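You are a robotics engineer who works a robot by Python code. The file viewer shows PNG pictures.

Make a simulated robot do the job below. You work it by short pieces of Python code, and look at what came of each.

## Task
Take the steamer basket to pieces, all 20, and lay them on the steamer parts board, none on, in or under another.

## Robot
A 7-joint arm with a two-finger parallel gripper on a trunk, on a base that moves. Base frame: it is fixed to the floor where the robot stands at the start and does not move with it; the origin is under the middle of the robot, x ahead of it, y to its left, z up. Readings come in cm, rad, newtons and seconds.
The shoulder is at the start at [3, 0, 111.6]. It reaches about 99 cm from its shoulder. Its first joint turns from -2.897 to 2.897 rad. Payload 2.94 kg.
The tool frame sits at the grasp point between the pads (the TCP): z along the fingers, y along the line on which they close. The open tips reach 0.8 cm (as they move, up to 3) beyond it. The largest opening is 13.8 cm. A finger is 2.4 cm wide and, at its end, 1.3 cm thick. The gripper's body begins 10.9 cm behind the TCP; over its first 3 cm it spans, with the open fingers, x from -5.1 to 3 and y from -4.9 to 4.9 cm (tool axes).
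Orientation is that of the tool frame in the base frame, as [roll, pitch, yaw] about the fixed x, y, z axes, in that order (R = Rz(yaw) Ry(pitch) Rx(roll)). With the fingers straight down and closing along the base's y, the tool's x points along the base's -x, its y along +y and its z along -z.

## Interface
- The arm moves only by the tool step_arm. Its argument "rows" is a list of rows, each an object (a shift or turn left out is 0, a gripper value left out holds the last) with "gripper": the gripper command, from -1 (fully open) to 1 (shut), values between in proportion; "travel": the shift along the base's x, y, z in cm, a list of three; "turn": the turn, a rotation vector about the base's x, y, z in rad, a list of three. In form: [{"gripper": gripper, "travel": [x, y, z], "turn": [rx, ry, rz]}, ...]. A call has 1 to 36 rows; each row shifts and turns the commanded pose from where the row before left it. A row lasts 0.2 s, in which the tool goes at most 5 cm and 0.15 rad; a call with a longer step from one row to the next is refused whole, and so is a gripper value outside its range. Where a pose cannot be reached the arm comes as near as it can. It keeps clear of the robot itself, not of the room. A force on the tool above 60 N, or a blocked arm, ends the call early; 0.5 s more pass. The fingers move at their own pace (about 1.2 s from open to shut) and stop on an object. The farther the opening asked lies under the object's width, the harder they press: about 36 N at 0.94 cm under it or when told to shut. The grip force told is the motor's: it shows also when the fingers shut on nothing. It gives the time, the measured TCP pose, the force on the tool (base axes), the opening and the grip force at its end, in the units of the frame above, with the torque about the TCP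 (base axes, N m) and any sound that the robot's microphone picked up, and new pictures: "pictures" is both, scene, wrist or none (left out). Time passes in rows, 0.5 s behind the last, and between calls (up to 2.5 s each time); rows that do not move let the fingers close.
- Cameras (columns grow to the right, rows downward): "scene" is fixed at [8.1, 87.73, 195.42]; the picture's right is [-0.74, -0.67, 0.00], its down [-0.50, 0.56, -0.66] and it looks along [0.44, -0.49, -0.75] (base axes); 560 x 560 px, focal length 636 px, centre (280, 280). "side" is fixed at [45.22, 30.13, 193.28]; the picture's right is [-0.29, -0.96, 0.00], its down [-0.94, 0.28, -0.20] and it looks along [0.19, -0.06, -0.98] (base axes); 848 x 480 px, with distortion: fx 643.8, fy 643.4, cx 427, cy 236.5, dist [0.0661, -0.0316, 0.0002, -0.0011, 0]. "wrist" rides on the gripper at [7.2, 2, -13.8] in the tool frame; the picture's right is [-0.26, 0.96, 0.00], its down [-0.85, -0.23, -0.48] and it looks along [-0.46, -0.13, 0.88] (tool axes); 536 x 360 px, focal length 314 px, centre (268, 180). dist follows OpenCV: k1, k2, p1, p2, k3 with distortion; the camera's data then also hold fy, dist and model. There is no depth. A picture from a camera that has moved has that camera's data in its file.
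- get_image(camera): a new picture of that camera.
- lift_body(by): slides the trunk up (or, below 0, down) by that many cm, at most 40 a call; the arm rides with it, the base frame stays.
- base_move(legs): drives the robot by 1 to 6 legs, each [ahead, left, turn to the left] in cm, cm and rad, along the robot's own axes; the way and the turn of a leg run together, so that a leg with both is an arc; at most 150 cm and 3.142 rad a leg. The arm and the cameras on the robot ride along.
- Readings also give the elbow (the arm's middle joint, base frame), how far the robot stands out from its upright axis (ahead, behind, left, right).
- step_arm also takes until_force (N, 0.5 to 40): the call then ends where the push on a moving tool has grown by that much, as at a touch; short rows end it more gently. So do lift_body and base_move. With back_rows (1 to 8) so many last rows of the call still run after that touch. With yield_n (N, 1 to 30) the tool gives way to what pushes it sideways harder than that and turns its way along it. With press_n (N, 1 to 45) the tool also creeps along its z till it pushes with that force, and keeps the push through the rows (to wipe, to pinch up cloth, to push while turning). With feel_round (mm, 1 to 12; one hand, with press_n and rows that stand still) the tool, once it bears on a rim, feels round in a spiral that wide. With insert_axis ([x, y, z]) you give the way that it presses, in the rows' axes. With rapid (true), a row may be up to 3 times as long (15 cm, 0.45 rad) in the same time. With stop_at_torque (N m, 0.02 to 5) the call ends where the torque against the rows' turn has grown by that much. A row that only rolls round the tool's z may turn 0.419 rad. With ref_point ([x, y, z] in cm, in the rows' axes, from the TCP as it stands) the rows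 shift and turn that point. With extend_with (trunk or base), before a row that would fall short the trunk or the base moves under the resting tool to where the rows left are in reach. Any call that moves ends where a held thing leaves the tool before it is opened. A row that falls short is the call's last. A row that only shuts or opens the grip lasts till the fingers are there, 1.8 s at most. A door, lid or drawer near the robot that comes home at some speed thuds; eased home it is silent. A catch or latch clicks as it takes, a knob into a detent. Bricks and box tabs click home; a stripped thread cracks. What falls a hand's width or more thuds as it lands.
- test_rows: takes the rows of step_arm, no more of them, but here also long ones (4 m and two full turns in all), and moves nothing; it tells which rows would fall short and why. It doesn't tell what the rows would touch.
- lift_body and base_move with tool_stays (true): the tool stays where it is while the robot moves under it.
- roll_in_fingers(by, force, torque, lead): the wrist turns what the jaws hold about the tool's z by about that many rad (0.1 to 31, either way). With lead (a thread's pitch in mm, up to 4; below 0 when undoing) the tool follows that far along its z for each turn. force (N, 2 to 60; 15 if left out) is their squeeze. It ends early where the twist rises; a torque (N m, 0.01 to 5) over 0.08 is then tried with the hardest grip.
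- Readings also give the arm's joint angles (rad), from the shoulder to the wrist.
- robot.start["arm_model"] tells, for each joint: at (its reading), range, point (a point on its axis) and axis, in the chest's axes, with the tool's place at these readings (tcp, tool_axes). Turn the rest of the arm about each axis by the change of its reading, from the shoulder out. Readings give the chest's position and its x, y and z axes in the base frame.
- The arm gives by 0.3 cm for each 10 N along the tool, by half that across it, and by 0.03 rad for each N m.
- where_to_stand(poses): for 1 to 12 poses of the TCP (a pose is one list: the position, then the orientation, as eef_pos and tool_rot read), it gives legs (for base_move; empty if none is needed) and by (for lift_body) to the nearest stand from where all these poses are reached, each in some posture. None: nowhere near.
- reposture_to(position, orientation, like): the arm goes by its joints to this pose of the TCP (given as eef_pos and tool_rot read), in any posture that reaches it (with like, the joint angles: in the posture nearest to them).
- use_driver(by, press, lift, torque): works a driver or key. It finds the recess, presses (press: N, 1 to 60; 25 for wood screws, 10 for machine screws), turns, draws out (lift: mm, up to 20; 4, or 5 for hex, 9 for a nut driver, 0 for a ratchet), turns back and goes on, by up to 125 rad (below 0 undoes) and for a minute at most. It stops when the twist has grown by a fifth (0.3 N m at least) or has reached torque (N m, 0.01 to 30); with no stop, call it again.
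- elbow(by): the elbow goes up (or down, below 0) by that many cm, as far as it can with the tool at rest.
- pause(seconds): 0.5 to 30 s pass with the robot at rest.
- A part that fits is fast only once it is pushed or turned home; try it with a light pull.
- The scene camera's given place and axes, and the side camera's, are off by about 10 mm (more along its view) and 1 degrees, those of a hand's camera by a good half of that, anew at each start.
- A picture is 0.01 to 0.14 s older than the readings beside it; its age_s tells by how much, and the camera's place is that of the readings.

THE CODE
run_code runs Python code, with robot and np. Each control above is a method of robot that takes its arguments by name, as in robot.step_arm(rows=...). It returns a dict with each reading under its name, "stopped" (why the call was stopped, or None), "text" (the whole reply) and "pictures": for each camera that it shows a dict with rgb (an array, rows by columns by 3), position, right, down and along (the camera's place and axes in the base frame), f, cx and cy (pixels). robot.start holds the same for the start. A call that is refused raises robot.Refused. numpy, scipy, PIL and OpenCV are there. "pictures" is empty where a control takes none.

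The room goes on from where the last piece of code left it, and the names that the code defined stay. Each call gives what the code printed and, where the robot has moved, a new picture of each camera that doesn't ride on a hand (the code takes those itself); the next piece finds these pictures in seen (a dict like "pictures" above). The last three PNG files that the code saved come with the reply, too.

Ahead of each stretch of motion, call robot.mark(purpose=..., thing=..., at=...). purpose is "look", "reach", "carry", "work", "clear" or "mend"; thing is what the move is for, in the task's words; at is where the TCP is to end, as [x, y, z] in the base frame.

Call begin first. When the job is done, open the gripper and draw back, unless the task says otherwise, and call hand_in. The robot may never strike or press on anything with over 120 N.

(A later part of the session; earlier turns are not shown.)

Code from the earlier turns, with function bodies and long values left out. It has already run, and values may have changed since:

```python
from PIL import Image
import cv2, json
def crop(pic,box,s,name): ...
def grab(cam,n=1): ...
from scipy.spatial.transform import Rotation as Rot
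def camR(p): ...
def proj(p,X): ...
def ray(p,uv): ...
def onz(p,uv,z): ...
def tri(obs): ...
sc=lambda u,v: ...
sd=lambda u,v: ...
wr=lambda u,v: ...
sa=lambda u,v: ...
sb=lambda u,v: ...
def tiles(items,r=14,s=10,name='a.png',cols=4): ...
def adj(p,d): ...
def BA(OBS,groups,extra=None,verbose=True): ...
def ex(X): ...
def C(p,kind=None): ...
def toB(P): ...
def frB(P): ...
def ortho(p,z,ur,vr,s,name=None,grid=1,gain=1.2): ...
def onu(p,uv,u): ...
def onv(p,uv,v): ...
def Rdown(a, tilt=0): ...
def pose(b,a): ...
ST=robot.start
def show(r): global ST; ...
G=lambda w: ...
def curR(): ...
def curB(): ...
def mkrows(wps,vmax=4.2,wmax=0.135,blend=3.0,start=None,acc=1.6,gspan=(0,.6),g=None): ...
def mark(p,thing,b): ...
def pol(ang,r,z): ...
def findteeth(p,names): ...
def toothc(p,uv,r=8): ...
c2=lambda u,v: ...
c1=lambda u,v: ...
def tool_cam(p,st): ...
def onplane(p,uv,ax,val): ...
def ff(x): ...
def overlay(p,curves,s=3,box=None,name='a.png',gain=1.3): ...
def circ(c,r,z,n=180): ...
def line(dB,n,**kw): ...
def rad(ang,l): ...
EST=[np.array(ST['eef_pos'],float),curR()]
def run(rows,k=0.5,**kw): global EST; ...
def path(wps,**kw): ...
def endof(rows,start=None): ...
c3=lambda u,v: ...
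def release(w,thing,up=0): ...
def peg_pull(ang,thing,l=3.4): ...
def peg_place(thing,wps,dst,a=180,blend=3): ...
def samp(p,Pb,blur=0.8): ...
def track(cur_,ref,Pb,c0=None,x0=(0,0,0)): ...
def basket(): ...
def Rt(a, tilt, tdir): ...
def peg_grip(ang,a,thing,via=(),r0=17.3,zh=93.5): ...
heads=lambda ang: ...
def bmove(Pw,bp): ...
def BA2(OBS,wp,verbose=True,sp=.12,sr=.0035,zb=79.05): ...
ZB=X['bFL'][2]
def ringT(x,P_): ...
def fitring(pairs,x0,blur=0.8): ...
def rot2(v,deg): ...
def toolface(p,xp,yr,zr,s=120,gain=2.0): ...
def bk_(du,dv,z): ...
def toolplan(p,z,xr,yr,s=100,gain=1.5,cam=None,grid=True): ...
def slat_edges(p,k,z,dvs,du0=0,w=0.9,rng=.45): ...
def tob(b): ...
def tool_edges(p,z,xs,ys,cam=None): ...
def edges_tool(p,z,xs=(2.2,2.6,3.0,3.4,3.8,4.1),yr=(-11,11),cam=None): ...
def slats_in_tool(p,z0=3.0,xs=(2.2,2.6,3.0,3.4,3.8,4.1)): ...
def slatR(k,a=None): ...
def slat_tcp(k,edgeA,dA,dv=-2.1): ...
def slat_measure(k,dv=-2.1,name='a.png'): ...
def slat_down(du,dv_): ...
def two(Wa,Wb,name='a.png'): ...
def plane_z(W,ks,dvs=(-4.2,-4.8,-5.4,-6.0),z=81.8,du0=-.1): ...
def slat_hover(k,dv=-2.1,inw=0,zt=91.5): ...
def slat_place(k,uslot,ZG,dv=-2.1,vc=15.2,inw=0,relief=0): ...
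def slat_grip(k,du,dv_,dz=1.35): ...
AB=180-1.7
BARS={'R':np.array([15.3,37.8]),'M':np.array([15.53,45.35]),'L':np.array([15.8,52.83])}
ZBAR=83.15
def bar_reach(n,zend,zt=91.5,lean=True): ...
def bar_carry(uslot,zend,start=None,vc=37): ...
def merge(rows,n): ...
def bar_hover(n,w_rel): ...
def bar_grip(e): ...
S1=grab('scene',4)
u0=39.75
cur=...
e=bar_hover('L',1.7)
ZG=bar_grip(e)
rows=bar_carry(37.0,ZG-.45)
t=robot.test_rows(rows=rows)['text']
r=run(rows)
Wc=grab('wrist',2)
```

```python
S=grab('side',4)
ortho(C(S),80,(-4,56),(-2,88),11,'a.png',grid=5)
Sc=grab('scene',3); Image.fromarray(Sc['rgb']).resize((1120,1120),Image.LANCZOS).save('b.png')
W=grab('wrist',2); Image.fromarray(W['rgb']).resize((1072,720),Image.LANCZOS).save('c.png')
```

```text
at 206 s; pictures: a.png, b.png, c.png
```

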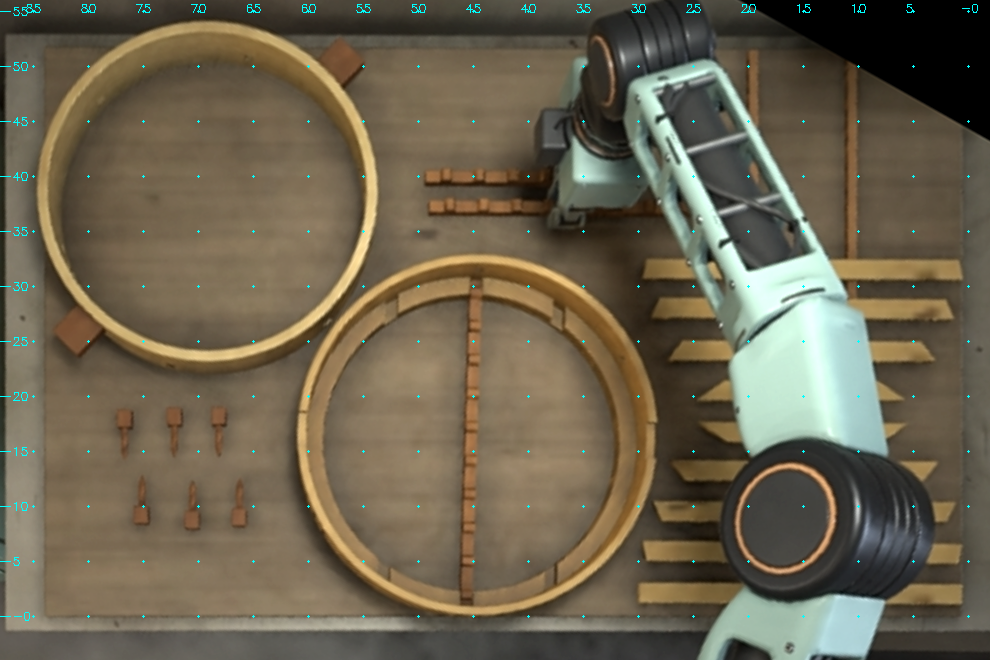

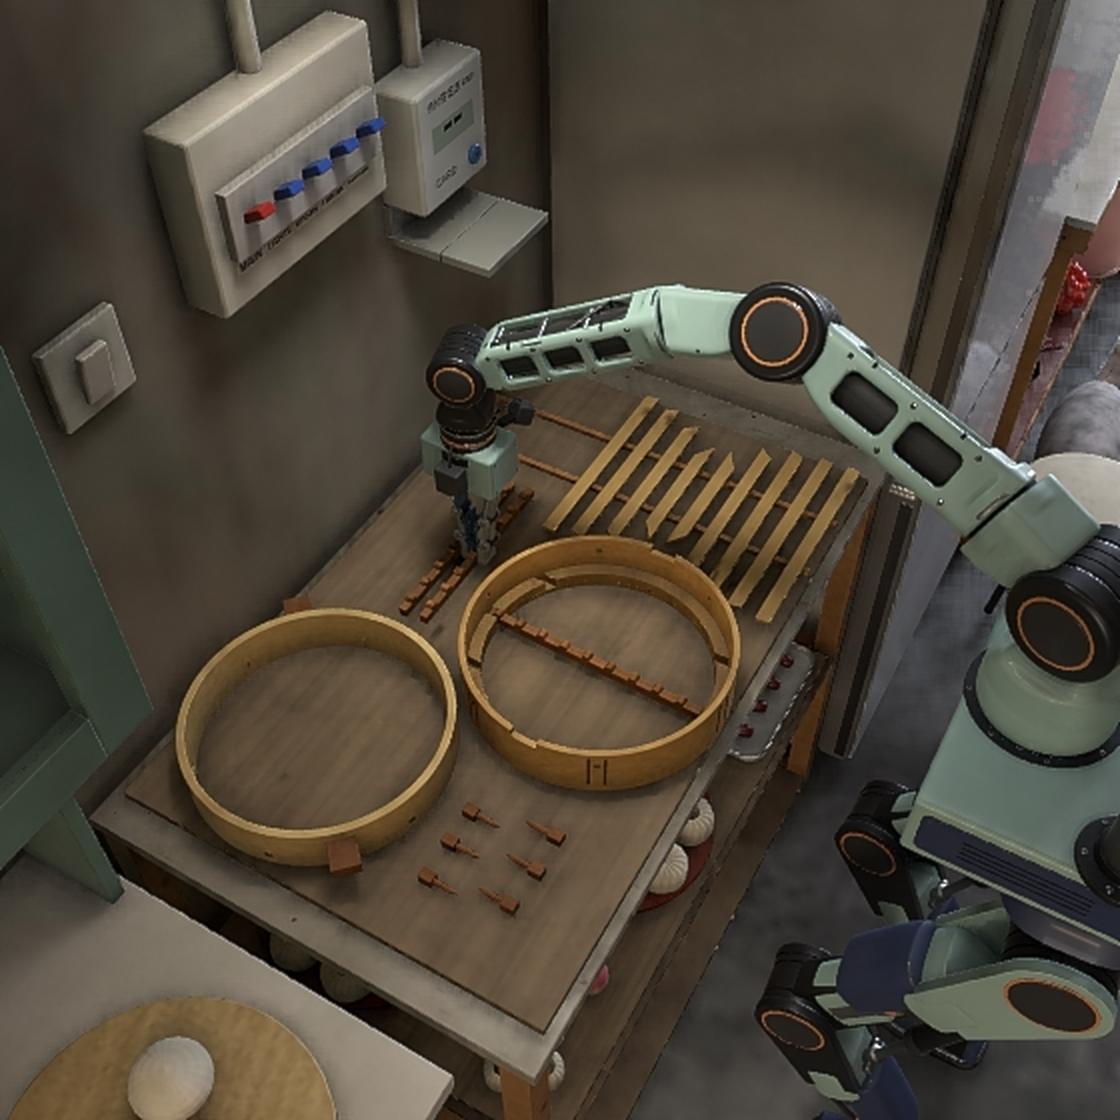

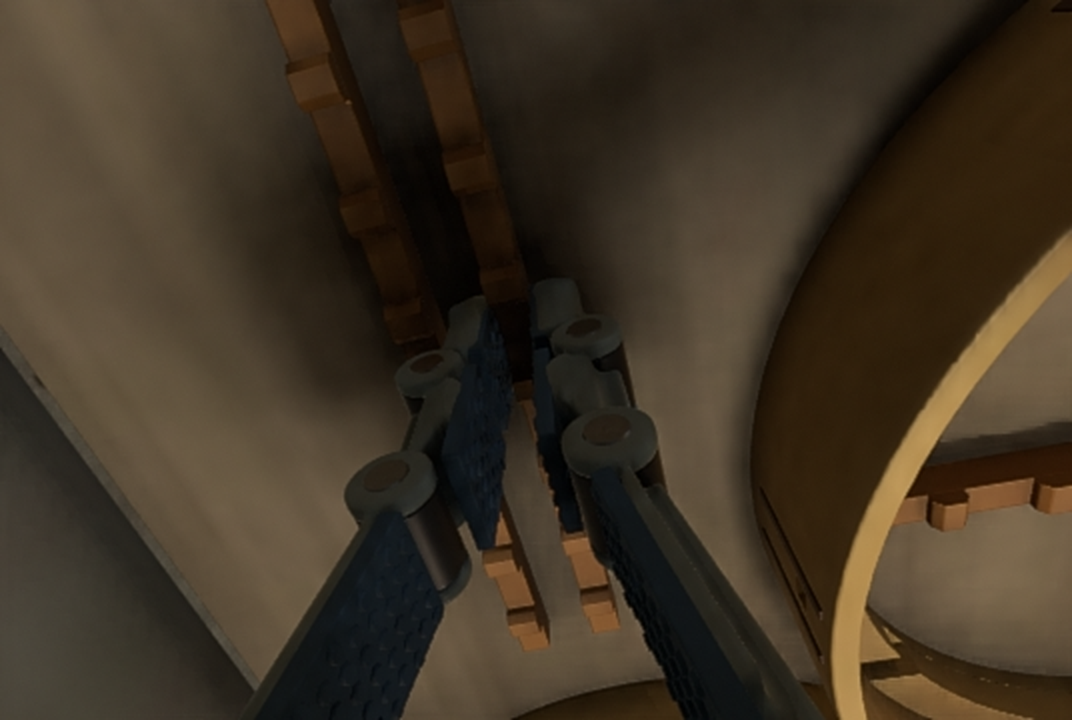

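```python
e=bar_hover('M',1.7)
S=grab('side',3); ortho(C(S),80,(-4,56),(-2,88),11,'b.png',grid=5)
```

```text
19 every row is in reach
B [15.59 45.31 85.24] a 178.3 z [-0.002, 0.002, -1.0] w 2.32 g 0.0 F [-0.3, -0.2, 0.8] T [0.01, 0.03, 0.03] stop None t 210.5
   q [0.206, 0.62, 0.429, 1.962, -0.405, 0.646, 0.51] chest [-31.98  38.73 111.12] {"joints allow a turn about the tool's z of": [3.665, -4.014]}
   innov [ 0.06 -0.04 -0.11] [2. 2. 0.]
edges [[-0.46  0.67]
 [-0.45  0.66]]
at 211 s; pictures: scene, side, a.png, b.png
```

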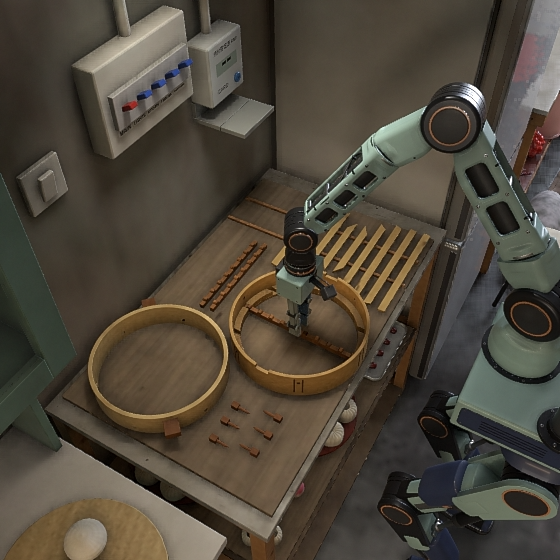

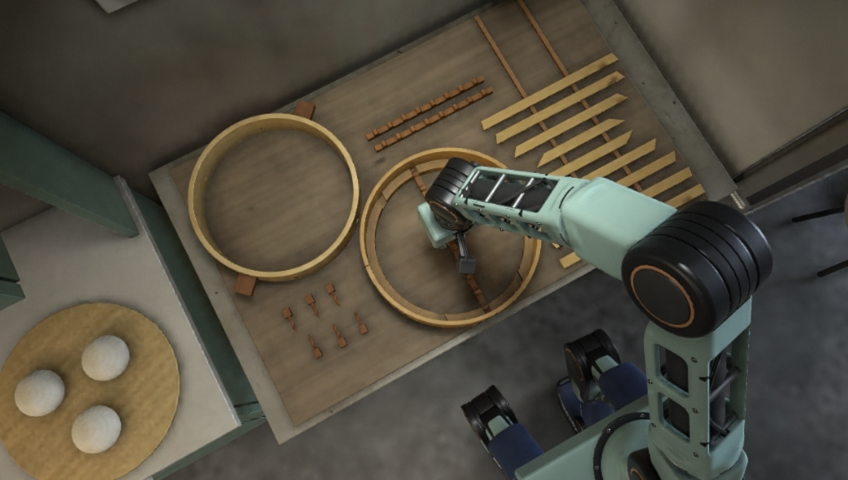

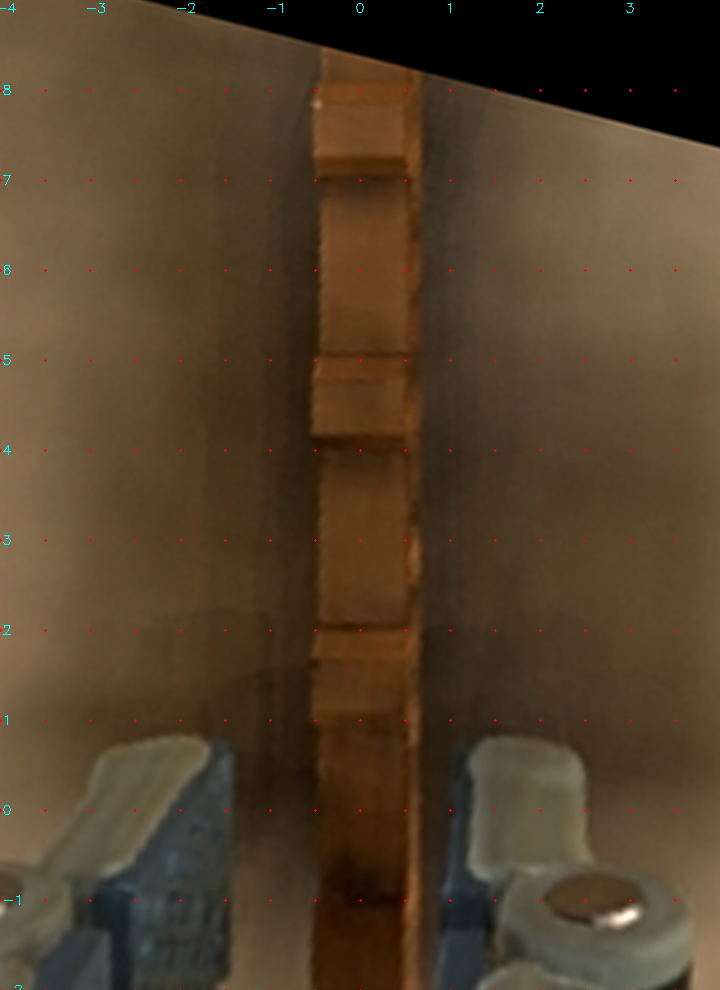

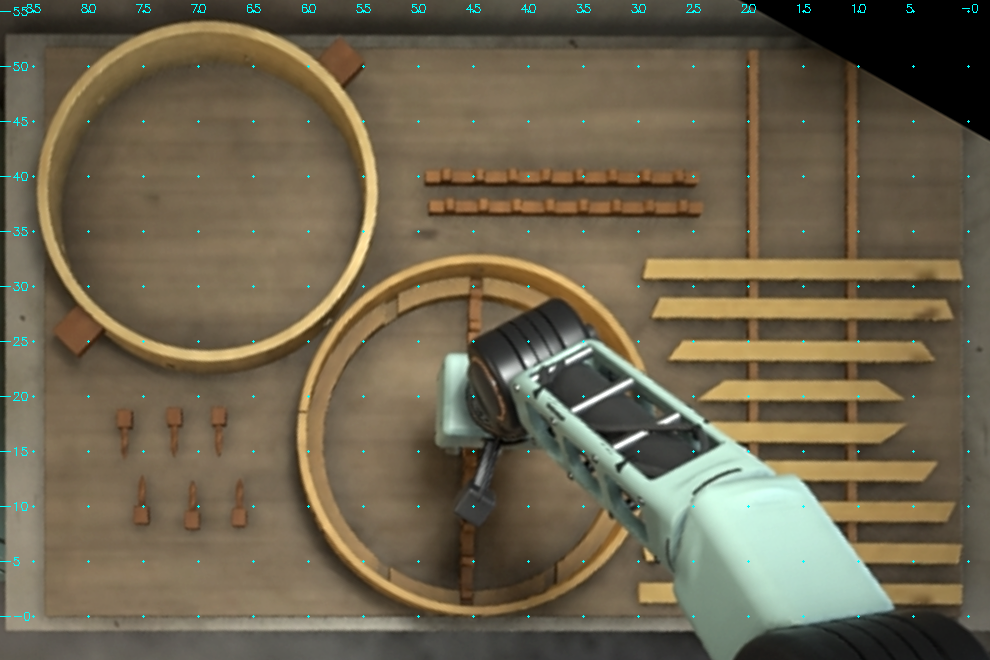

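```python
W=grab('wrist',4)
cp=np.array([7.2,2,-13.8]); r_=np.array([-.26,.96,0]); d_=np.array([-.85,-.23,-.48]); a_=np.array([-.46,-.13,.88])
s=60
ys=np.arange(-7,7,1/s); zs=np.arange(-8,4,1/s)
yy,zz=np.meshgrid(ys,zs); P=np.stack([np.full_like(yy,1.2),yy,zz],-1)-cp
uu=(268+314*(P@r_)/(P@a_)).astype(np.float32); vv=(180+314*(P@d_)/(P@a_)).astype(np.float32)
im=np.clip(cv2.remap(W['rgb'],uu,vv,cv2.INTER_CUBIC)*1.8,0,255).astype(np.uint8)
for y in range(-7,7):
    cv2.putText(im,str(y),(int((y+7)*s),12),0,.4,(0,255,255),1)
    for z in range(-8,4): cv2.circle(im,(int((y+7)*s),int((z+8)*s)),2,(255,0,0),-1)
for z in range(-8,4): cv2.putText(im,str(z),(2,int((z+8)*s)+4),0,.4,(0,255,255),1)
Image.fromarray(im).save('a.png')
```

```text
at 211 s; pictures: a.png
```

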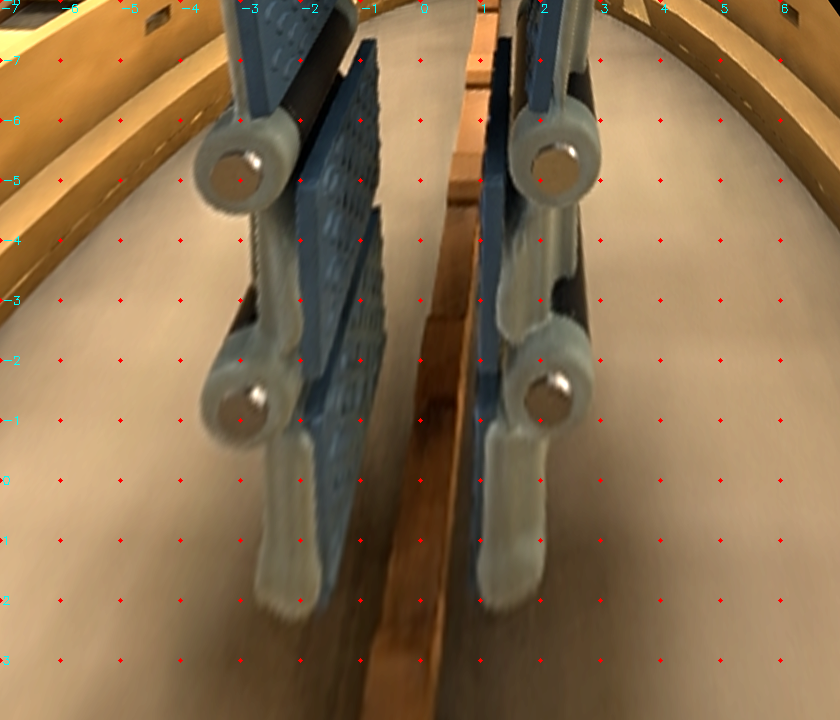

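```python
ZG=bar_grip(e); print(ZG)
b=toB(EST[0]); mark('carry','outer ring',(b[0]+.65,b[1]-.3,b[2]))
run(line([.75,-.33,0],3)+line([-.1,.03,0],1),k=.3)
S=grab('side',4); ortho(C(S),85.75,(-4,36),(24,66),22,'a.png',grid=5)
```

```text
B [15.52 45.09 83.14] a 178.3 z [-0.002, 0.002, -1.0] w 1.0 g 21.3 F [0.1, -0.2, -0.3] T [0.01, -0.03, 0.0] stop None t 212.4
   q [0.173, 0.674, 0.386, 1.965, -0.433, 0.585, 0.532] chest [-32.01  38.69 111.73] {"joints allow a turn about the tool's z of": [3.665, -4.014]}
   innov [-0.04 -0.28 -0.01] [1. 1. 0.]
83.147
B [16.18 45.   83.16] a 178.4 z [-0.004, 0.004, -1.0] w 1.0 g 21.0 F [-0.3, 1.6, 0.5] T [0.05, 0.01, 0.09] stop None t 213.4
   q [0.18, 0.686, 0.387, 1.944, -0.431, 0.597, 0.52] chest [-32.01  38.7  111.73] {"joints allow a turn about the tool's z of": [3.665, -4.014]}
   innov [-0.02  0.01  0.01] [3. 2. 2.]
at 213 s; pictures: scene, side, a.png
```

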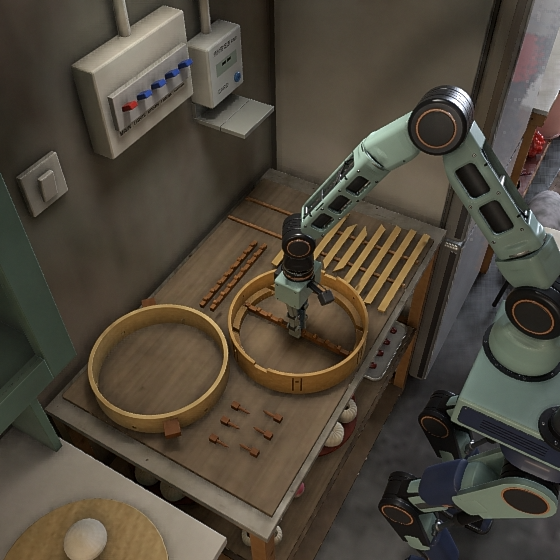

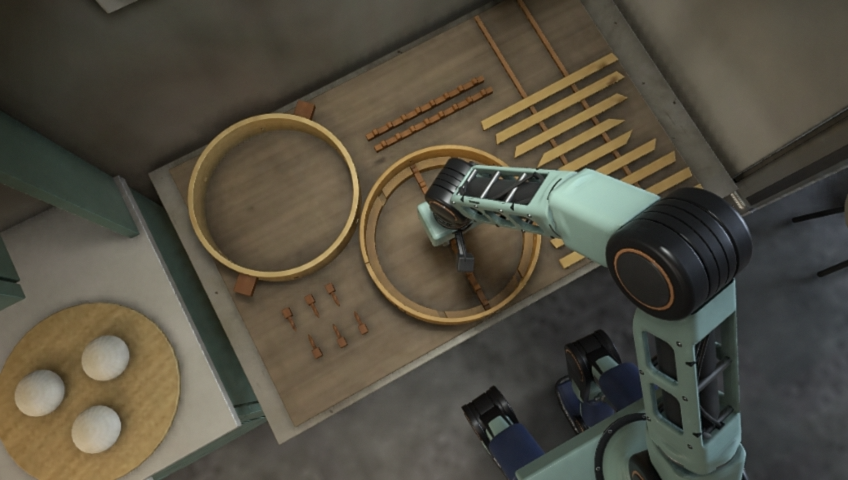

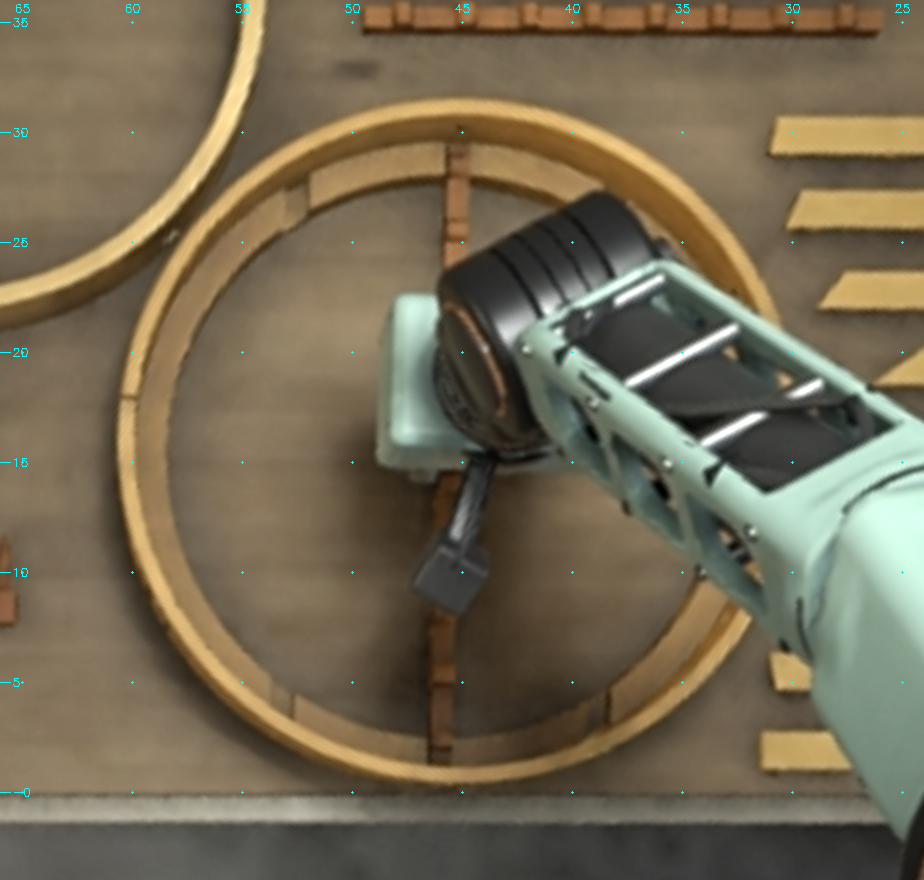

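```python
mark('carry','cross bar',(34.25,36.4,ZG-.75))
rows=bar_carry(34.25,ZG-.45,vc=36.4)
d=frB([-.06,.05,0])-frB([0,0,0])
rows[0]['travel']=[float(x) for x in np.array(rows[0]['travel'])+d]
rows[4]['travel']=[float(x) for x in np.array(rows[4]['travel'])-d]
t=robot.test_rows(rows=rows)['text']; print(len(rows),t)
p,R=EST
for r_ in rows:
    p=p+np.array(r_.get('travel',[0,0,0])); R=Rot.from_rotvec(r_.get('turn',[0,0,0]))*R
    print(toB(p).round(2), round(np.degrees((R*EST[1].inv()).as_rotvec()[2]),1))
assert t.startswith('every')
run(rows)
S=grab('side',3); ortho(C(S),80,(-4,56),(-2,88),11,'a.png',grid=5)
W=grab('wrist',2); Image.fromarray(W['rgb']).resize((1072,720),Image.LANCZOS).save('b.png')
```

```text
21 every row is in reach
[16.13 45.04 83.55] 0.0
[16.13 45.04 84.65] 0.0
[16.13 45.04 86.75] 0.0
[16.13 45.04 89.35] 0.0
[16.58 44.95 90.38] 1.3
[17.31 44.62 90.95] 6.1
[18.38 44.01 91.  ] 13.7
[19.47 43.38 91.  ] 21.3
[20.56 42.74 91.  ] 29.0
[21.66 42.1  91.  ] 36.6
[22.75 41.47 91.  ] 44.2
[23.84 40.83 91.  ] 51.9
[24.94 40.2  91.  ] 59.5
[26.03 39.56 91.  ] 67.2
[27.12 38.93 91.  ] 74.8
[28.23 38.34 90.94] 82.4
[29.51 37.78 90.78] 89.7
[33.25 36.66 89.51] 91.4
[34.25 36.4  85.86] 91.6
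[34.25 36.4  83.49] 91.6
[34.25 36.4  82.7 ] 91.6
B [34.24 36.59 82.53] a 269.9 z [0.001, -0.002, -1.0] w 1.0 g 21.6 F [0.0, 0.3, -1.0] T [-0.03, -0.05, 0.01] stop None t 218.0
   q [0.387, 1.143, 0.696, 1.157, -0.728, 1.077, -1.225] chest [-31.92  38.71 111.52] {"joints allow a turn about the tool's z of": [5.061, -1.92]}
   innov [-0.01  0.19 -0.17] [-2. -1. -2.]
at 218 s; pictures: scene, side, a.png, b.png
```

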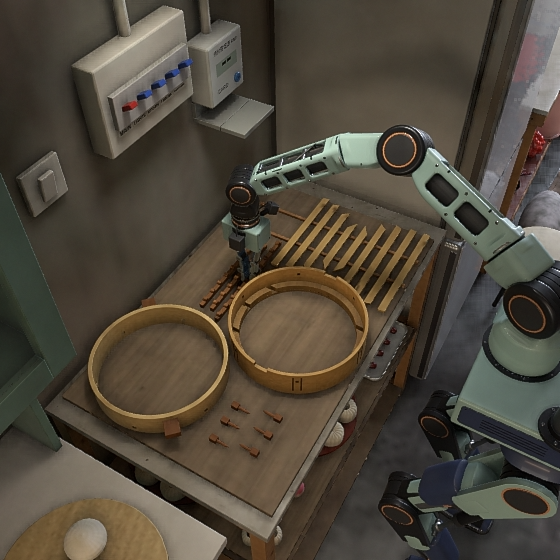

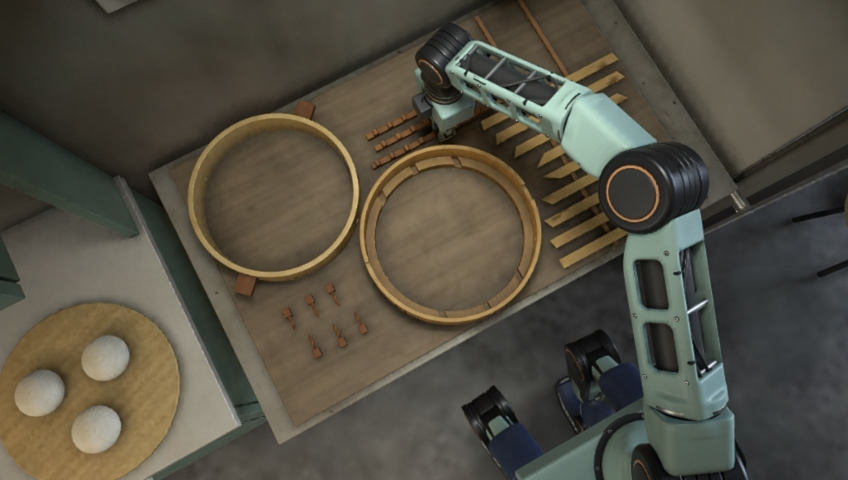

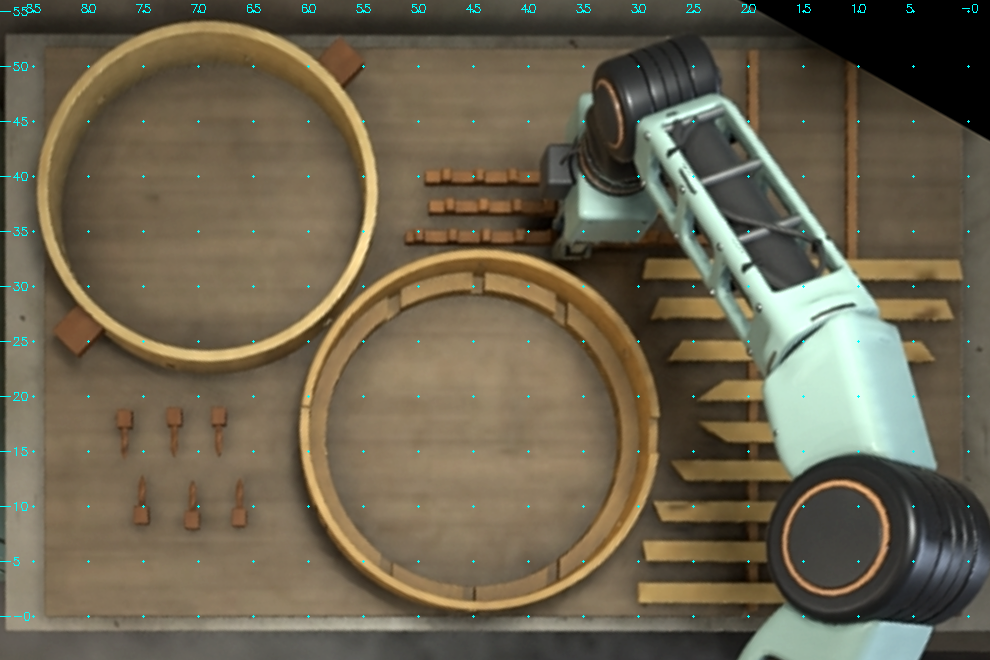

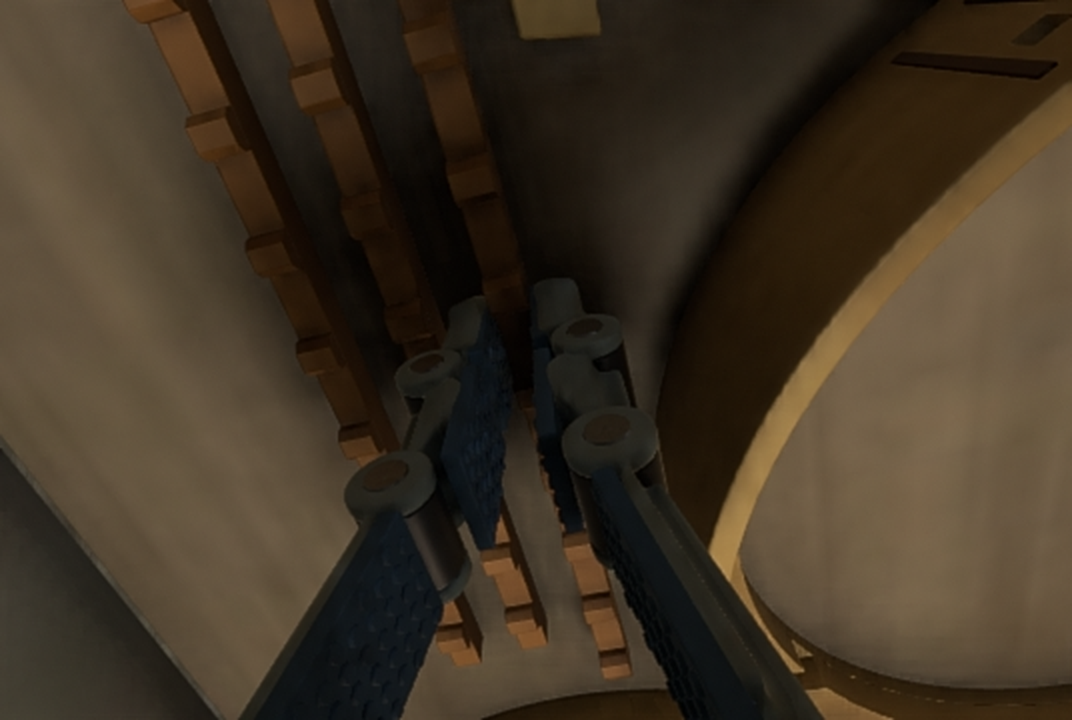

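```python
r=run(line([0,0,-.6],4),until_force=2)
assert r['stopped']
END=(12,37,102)
mark('clear','cross bar',END)
b=toB(EST[0])
rows=[{'gripper':G(1.7)}]+line([0,0,1.5],1)+line([0,0,3.5],1)+line([0,0,4],1)
st=endof(rows)
rows+=path([((b[0]-.5,b[1],95.5),None),(END,None)],blend=[3],g=-1,gspan=(.1,1),start=st)
t=robot.test_rows(rows=rows)['text']; print(len(rows),t)
p,R=EST
for r_ in rows:
    p=p+np.array(r_.get('travel',[0,0,0])); print(toB(p).round(2),r_.get('gripper'))
assert t.startswith('every')
run(rows)
S=grab('side',4); ortho(C(S),80,(-4,56),(-2,88),11,'a.png',grid=5)
Sc=grab('scene',4); crop(Sc,(40,150,470,550),2.6,'b.png')
W=grab('wrist',2); Image.fromarray(W['rgb']).resize((1072,720),Image.LANCZOS).save('c.png')
```

```text
B [34.25 36.43 82.36] a 269.9 z [0.001, -0.002, -1.0] w 1.0 g 21.0 F [0.4, 0.7, -0.5] T [-0.06, -0.02, -0.01] stop stopped in row 4: the force on the tool changed by as much as was asked; the commanded pose now lies on the row's line, as far along as the tool got t 219.3
   q [0.386, 1.148, 0.695, 1.154, -0.728, 1.075, -1.227] chest [-31.93  38.71 111.51] {"joints allow a turn about the tool's z of": [5.061, -1.92], 'stopped in row 4': "the force on the tool changed by as much as was asked; the commanded pose now lies on the row's line, as far along as the tool got"}
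   innov [ 0.   -0.06  0.35] [-1. -1. -1.]
13 every row is in reach
[34.25 36.43 82.36] 0.7536231884057971
[34.25 36.43 83.86] None
[34.25 36.43 87.36] None
[34.25 36.43 91.36] None
[34.12 36.43 92.41] None
[33.26 36.45 94.79] None
[29.87 36.53 96.66] -1.0
[26.08 36.63 97.79] -1.0
[22.29 36.73 98.92] -1.0
[ 18.5   36.83 100.06] -1.0
[ 14.89  36.92 101.14] -1.0
[ 12.72  36.98 101.78] -1.0
[ 12.  37. 102.] -1.0
B [ 11.97  36.99 101.93] a 269.9 z [0.008, -0.0, -1.0] w 13.77 g 0.0 F [-0.3, -0.3, -1.1] T [-0.01, -0.01, 0.01] stop None t 222.8
   q [0.932, 0.332, 1.042, 1.984, -0.34, 1.007, -1.299] chest [-32.04  38.79 111.45] {"joints allow a turn about the tool's z of": [4.538, -2.443]}
   innov [-0.03 -0.01 -0.07] [ 1. -7.  0.]
at 223 s; pictures: scene, side, a.png, b.png, c.png
```

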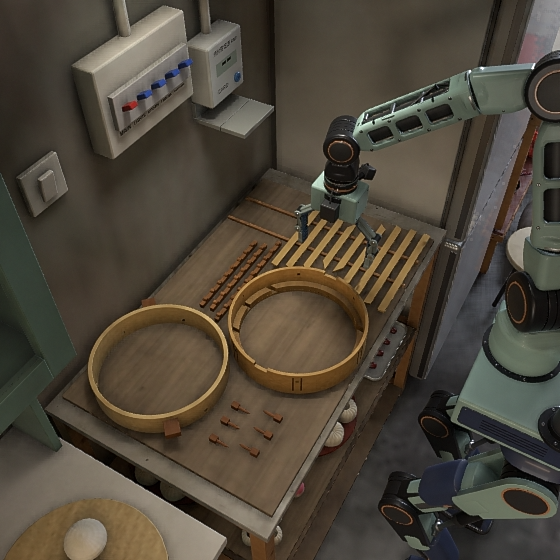

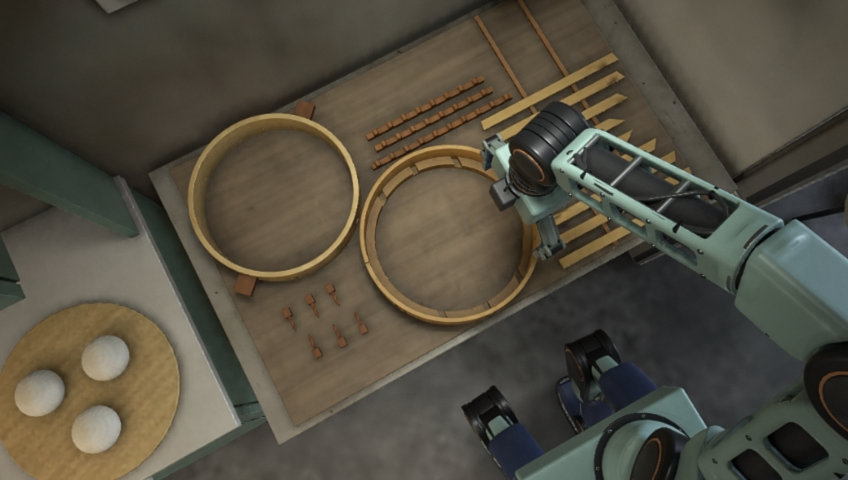

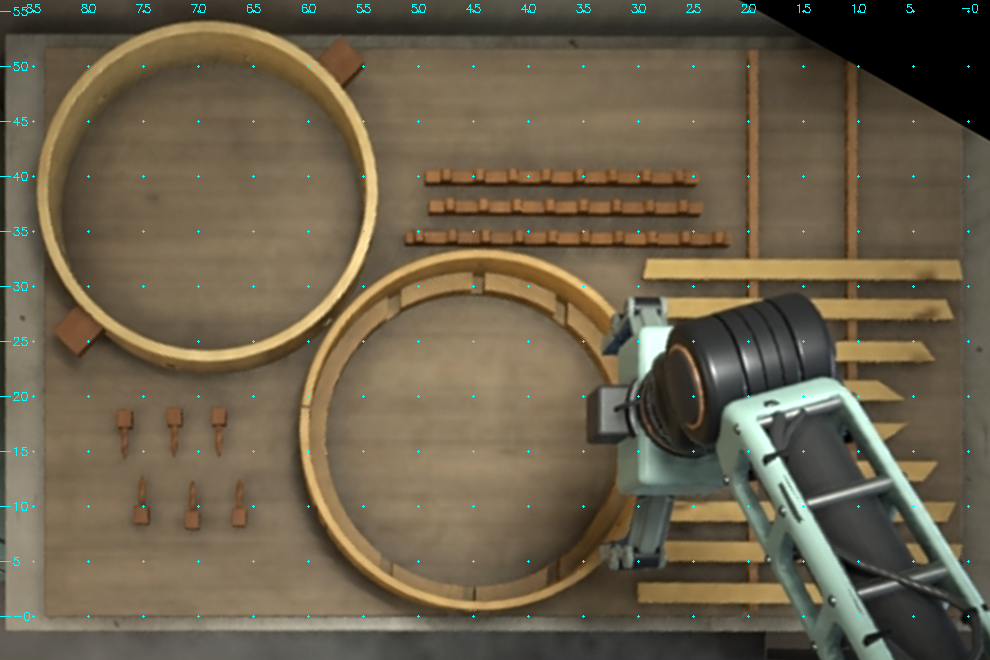

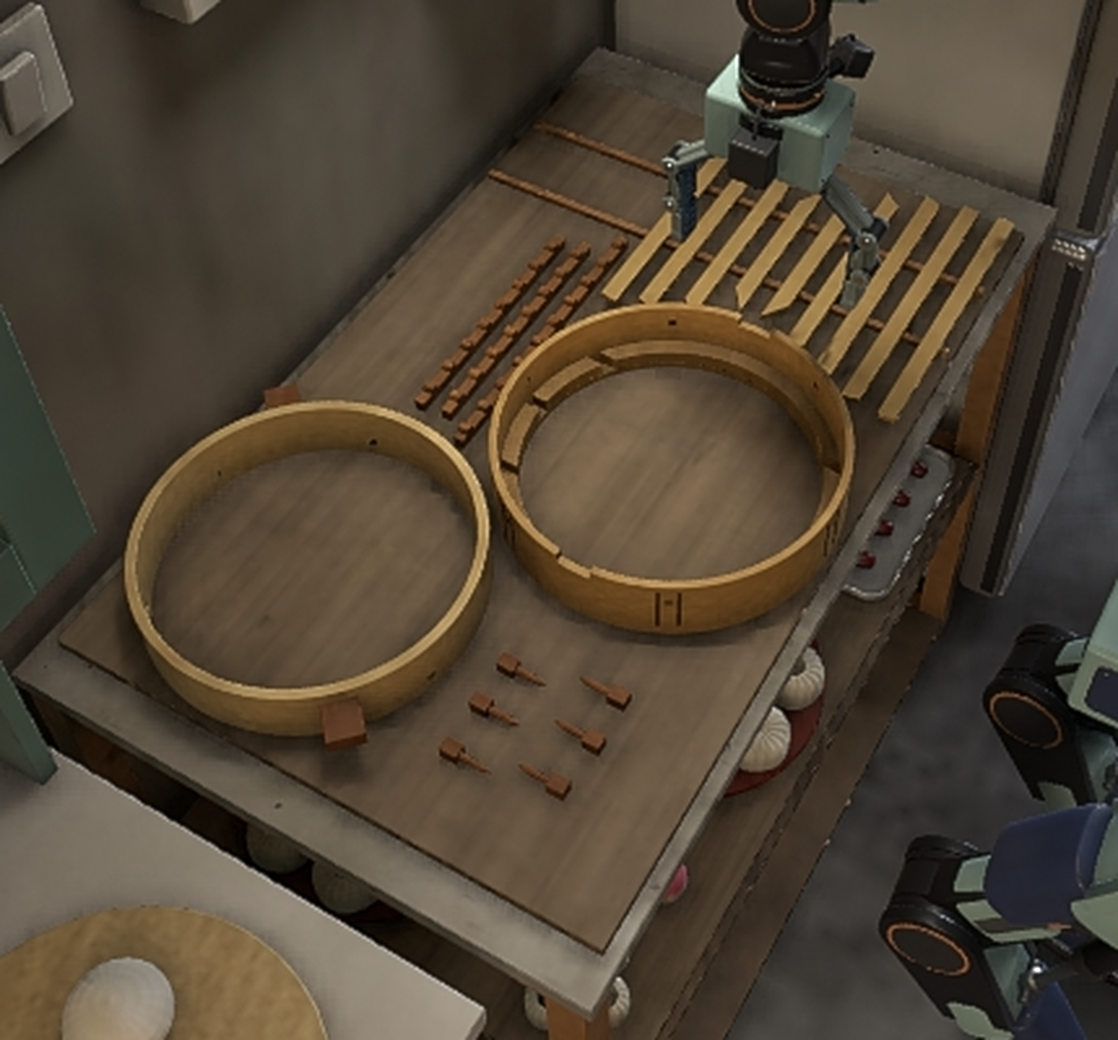

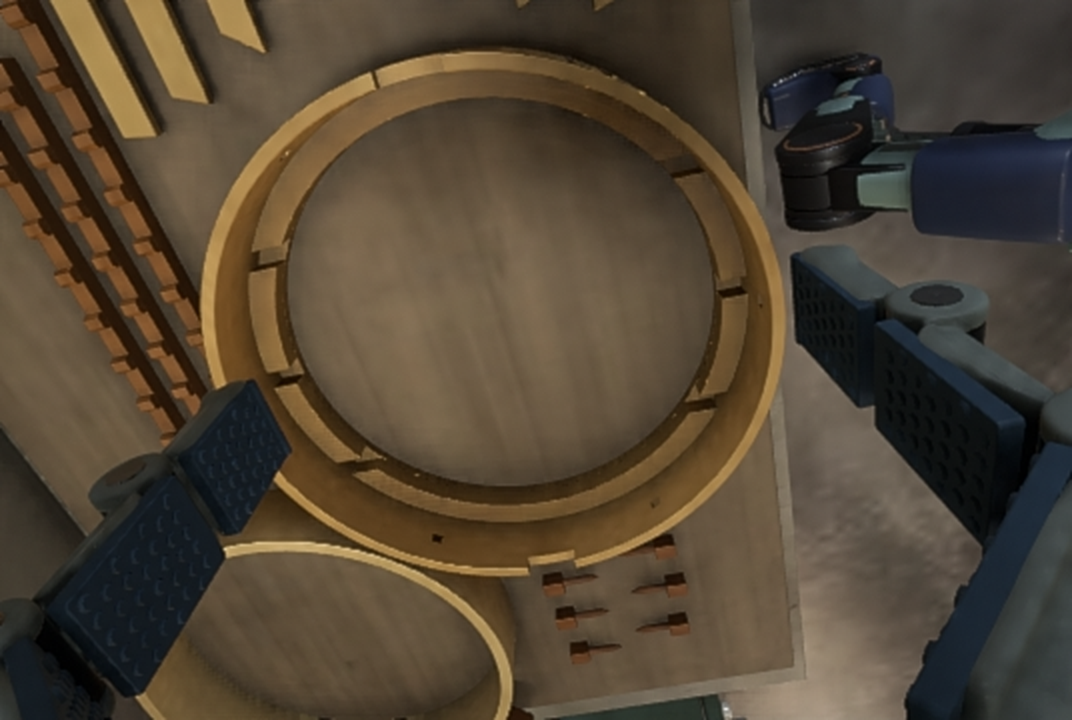

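```python
S=grab('side',6); Sc=grab('scene',6)
im=ortho(C(S),85.75,(-3,55),(26,88),16,None,grid=0)
s=16
def px(u,v): return (int((88-v)*s),int((55-u)*s))
cv2.rectangle(im,px(52,84),px(0,0),(0,255,255),1)
Image.fromarray(im).save('a.png')
crop(Sc,(195,310,265,380),12,'b.png')
st0=robot.start['pictures']['scene']['rgb']
Image.fromarray(np.hstack([st0,Sc['rgb']])).save('c.png')
```

```text
at 223 s; pictures: a.png, b.png, c.png
```

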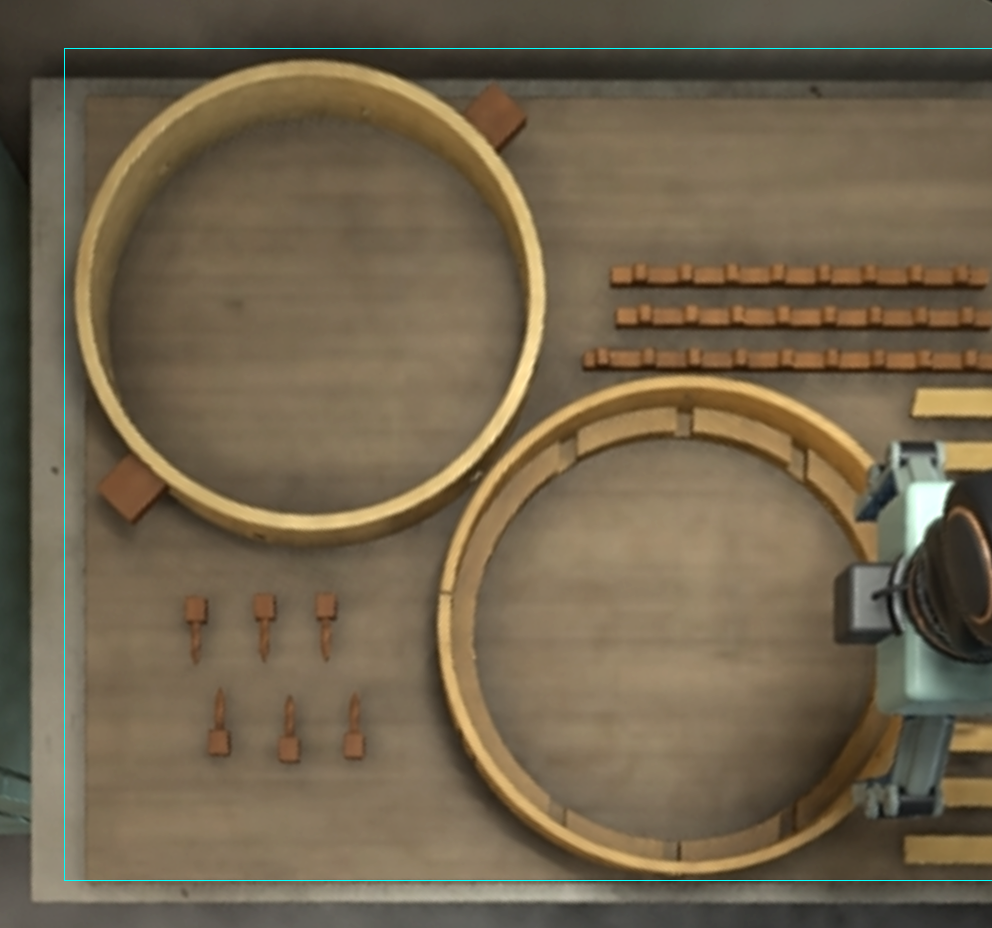

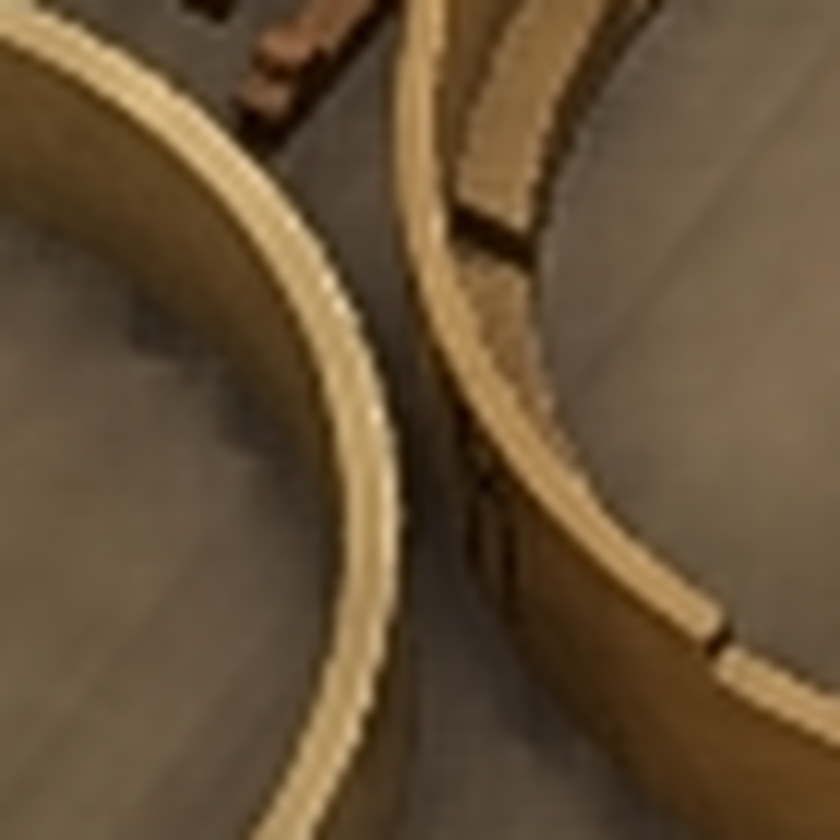

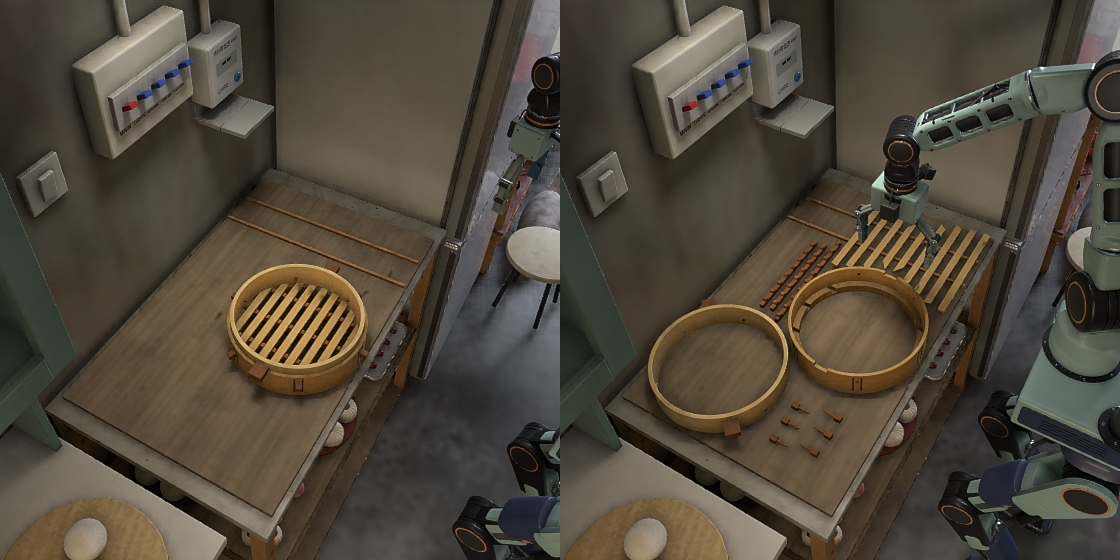

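Request:
hand_in()

```text
Handed in.
```

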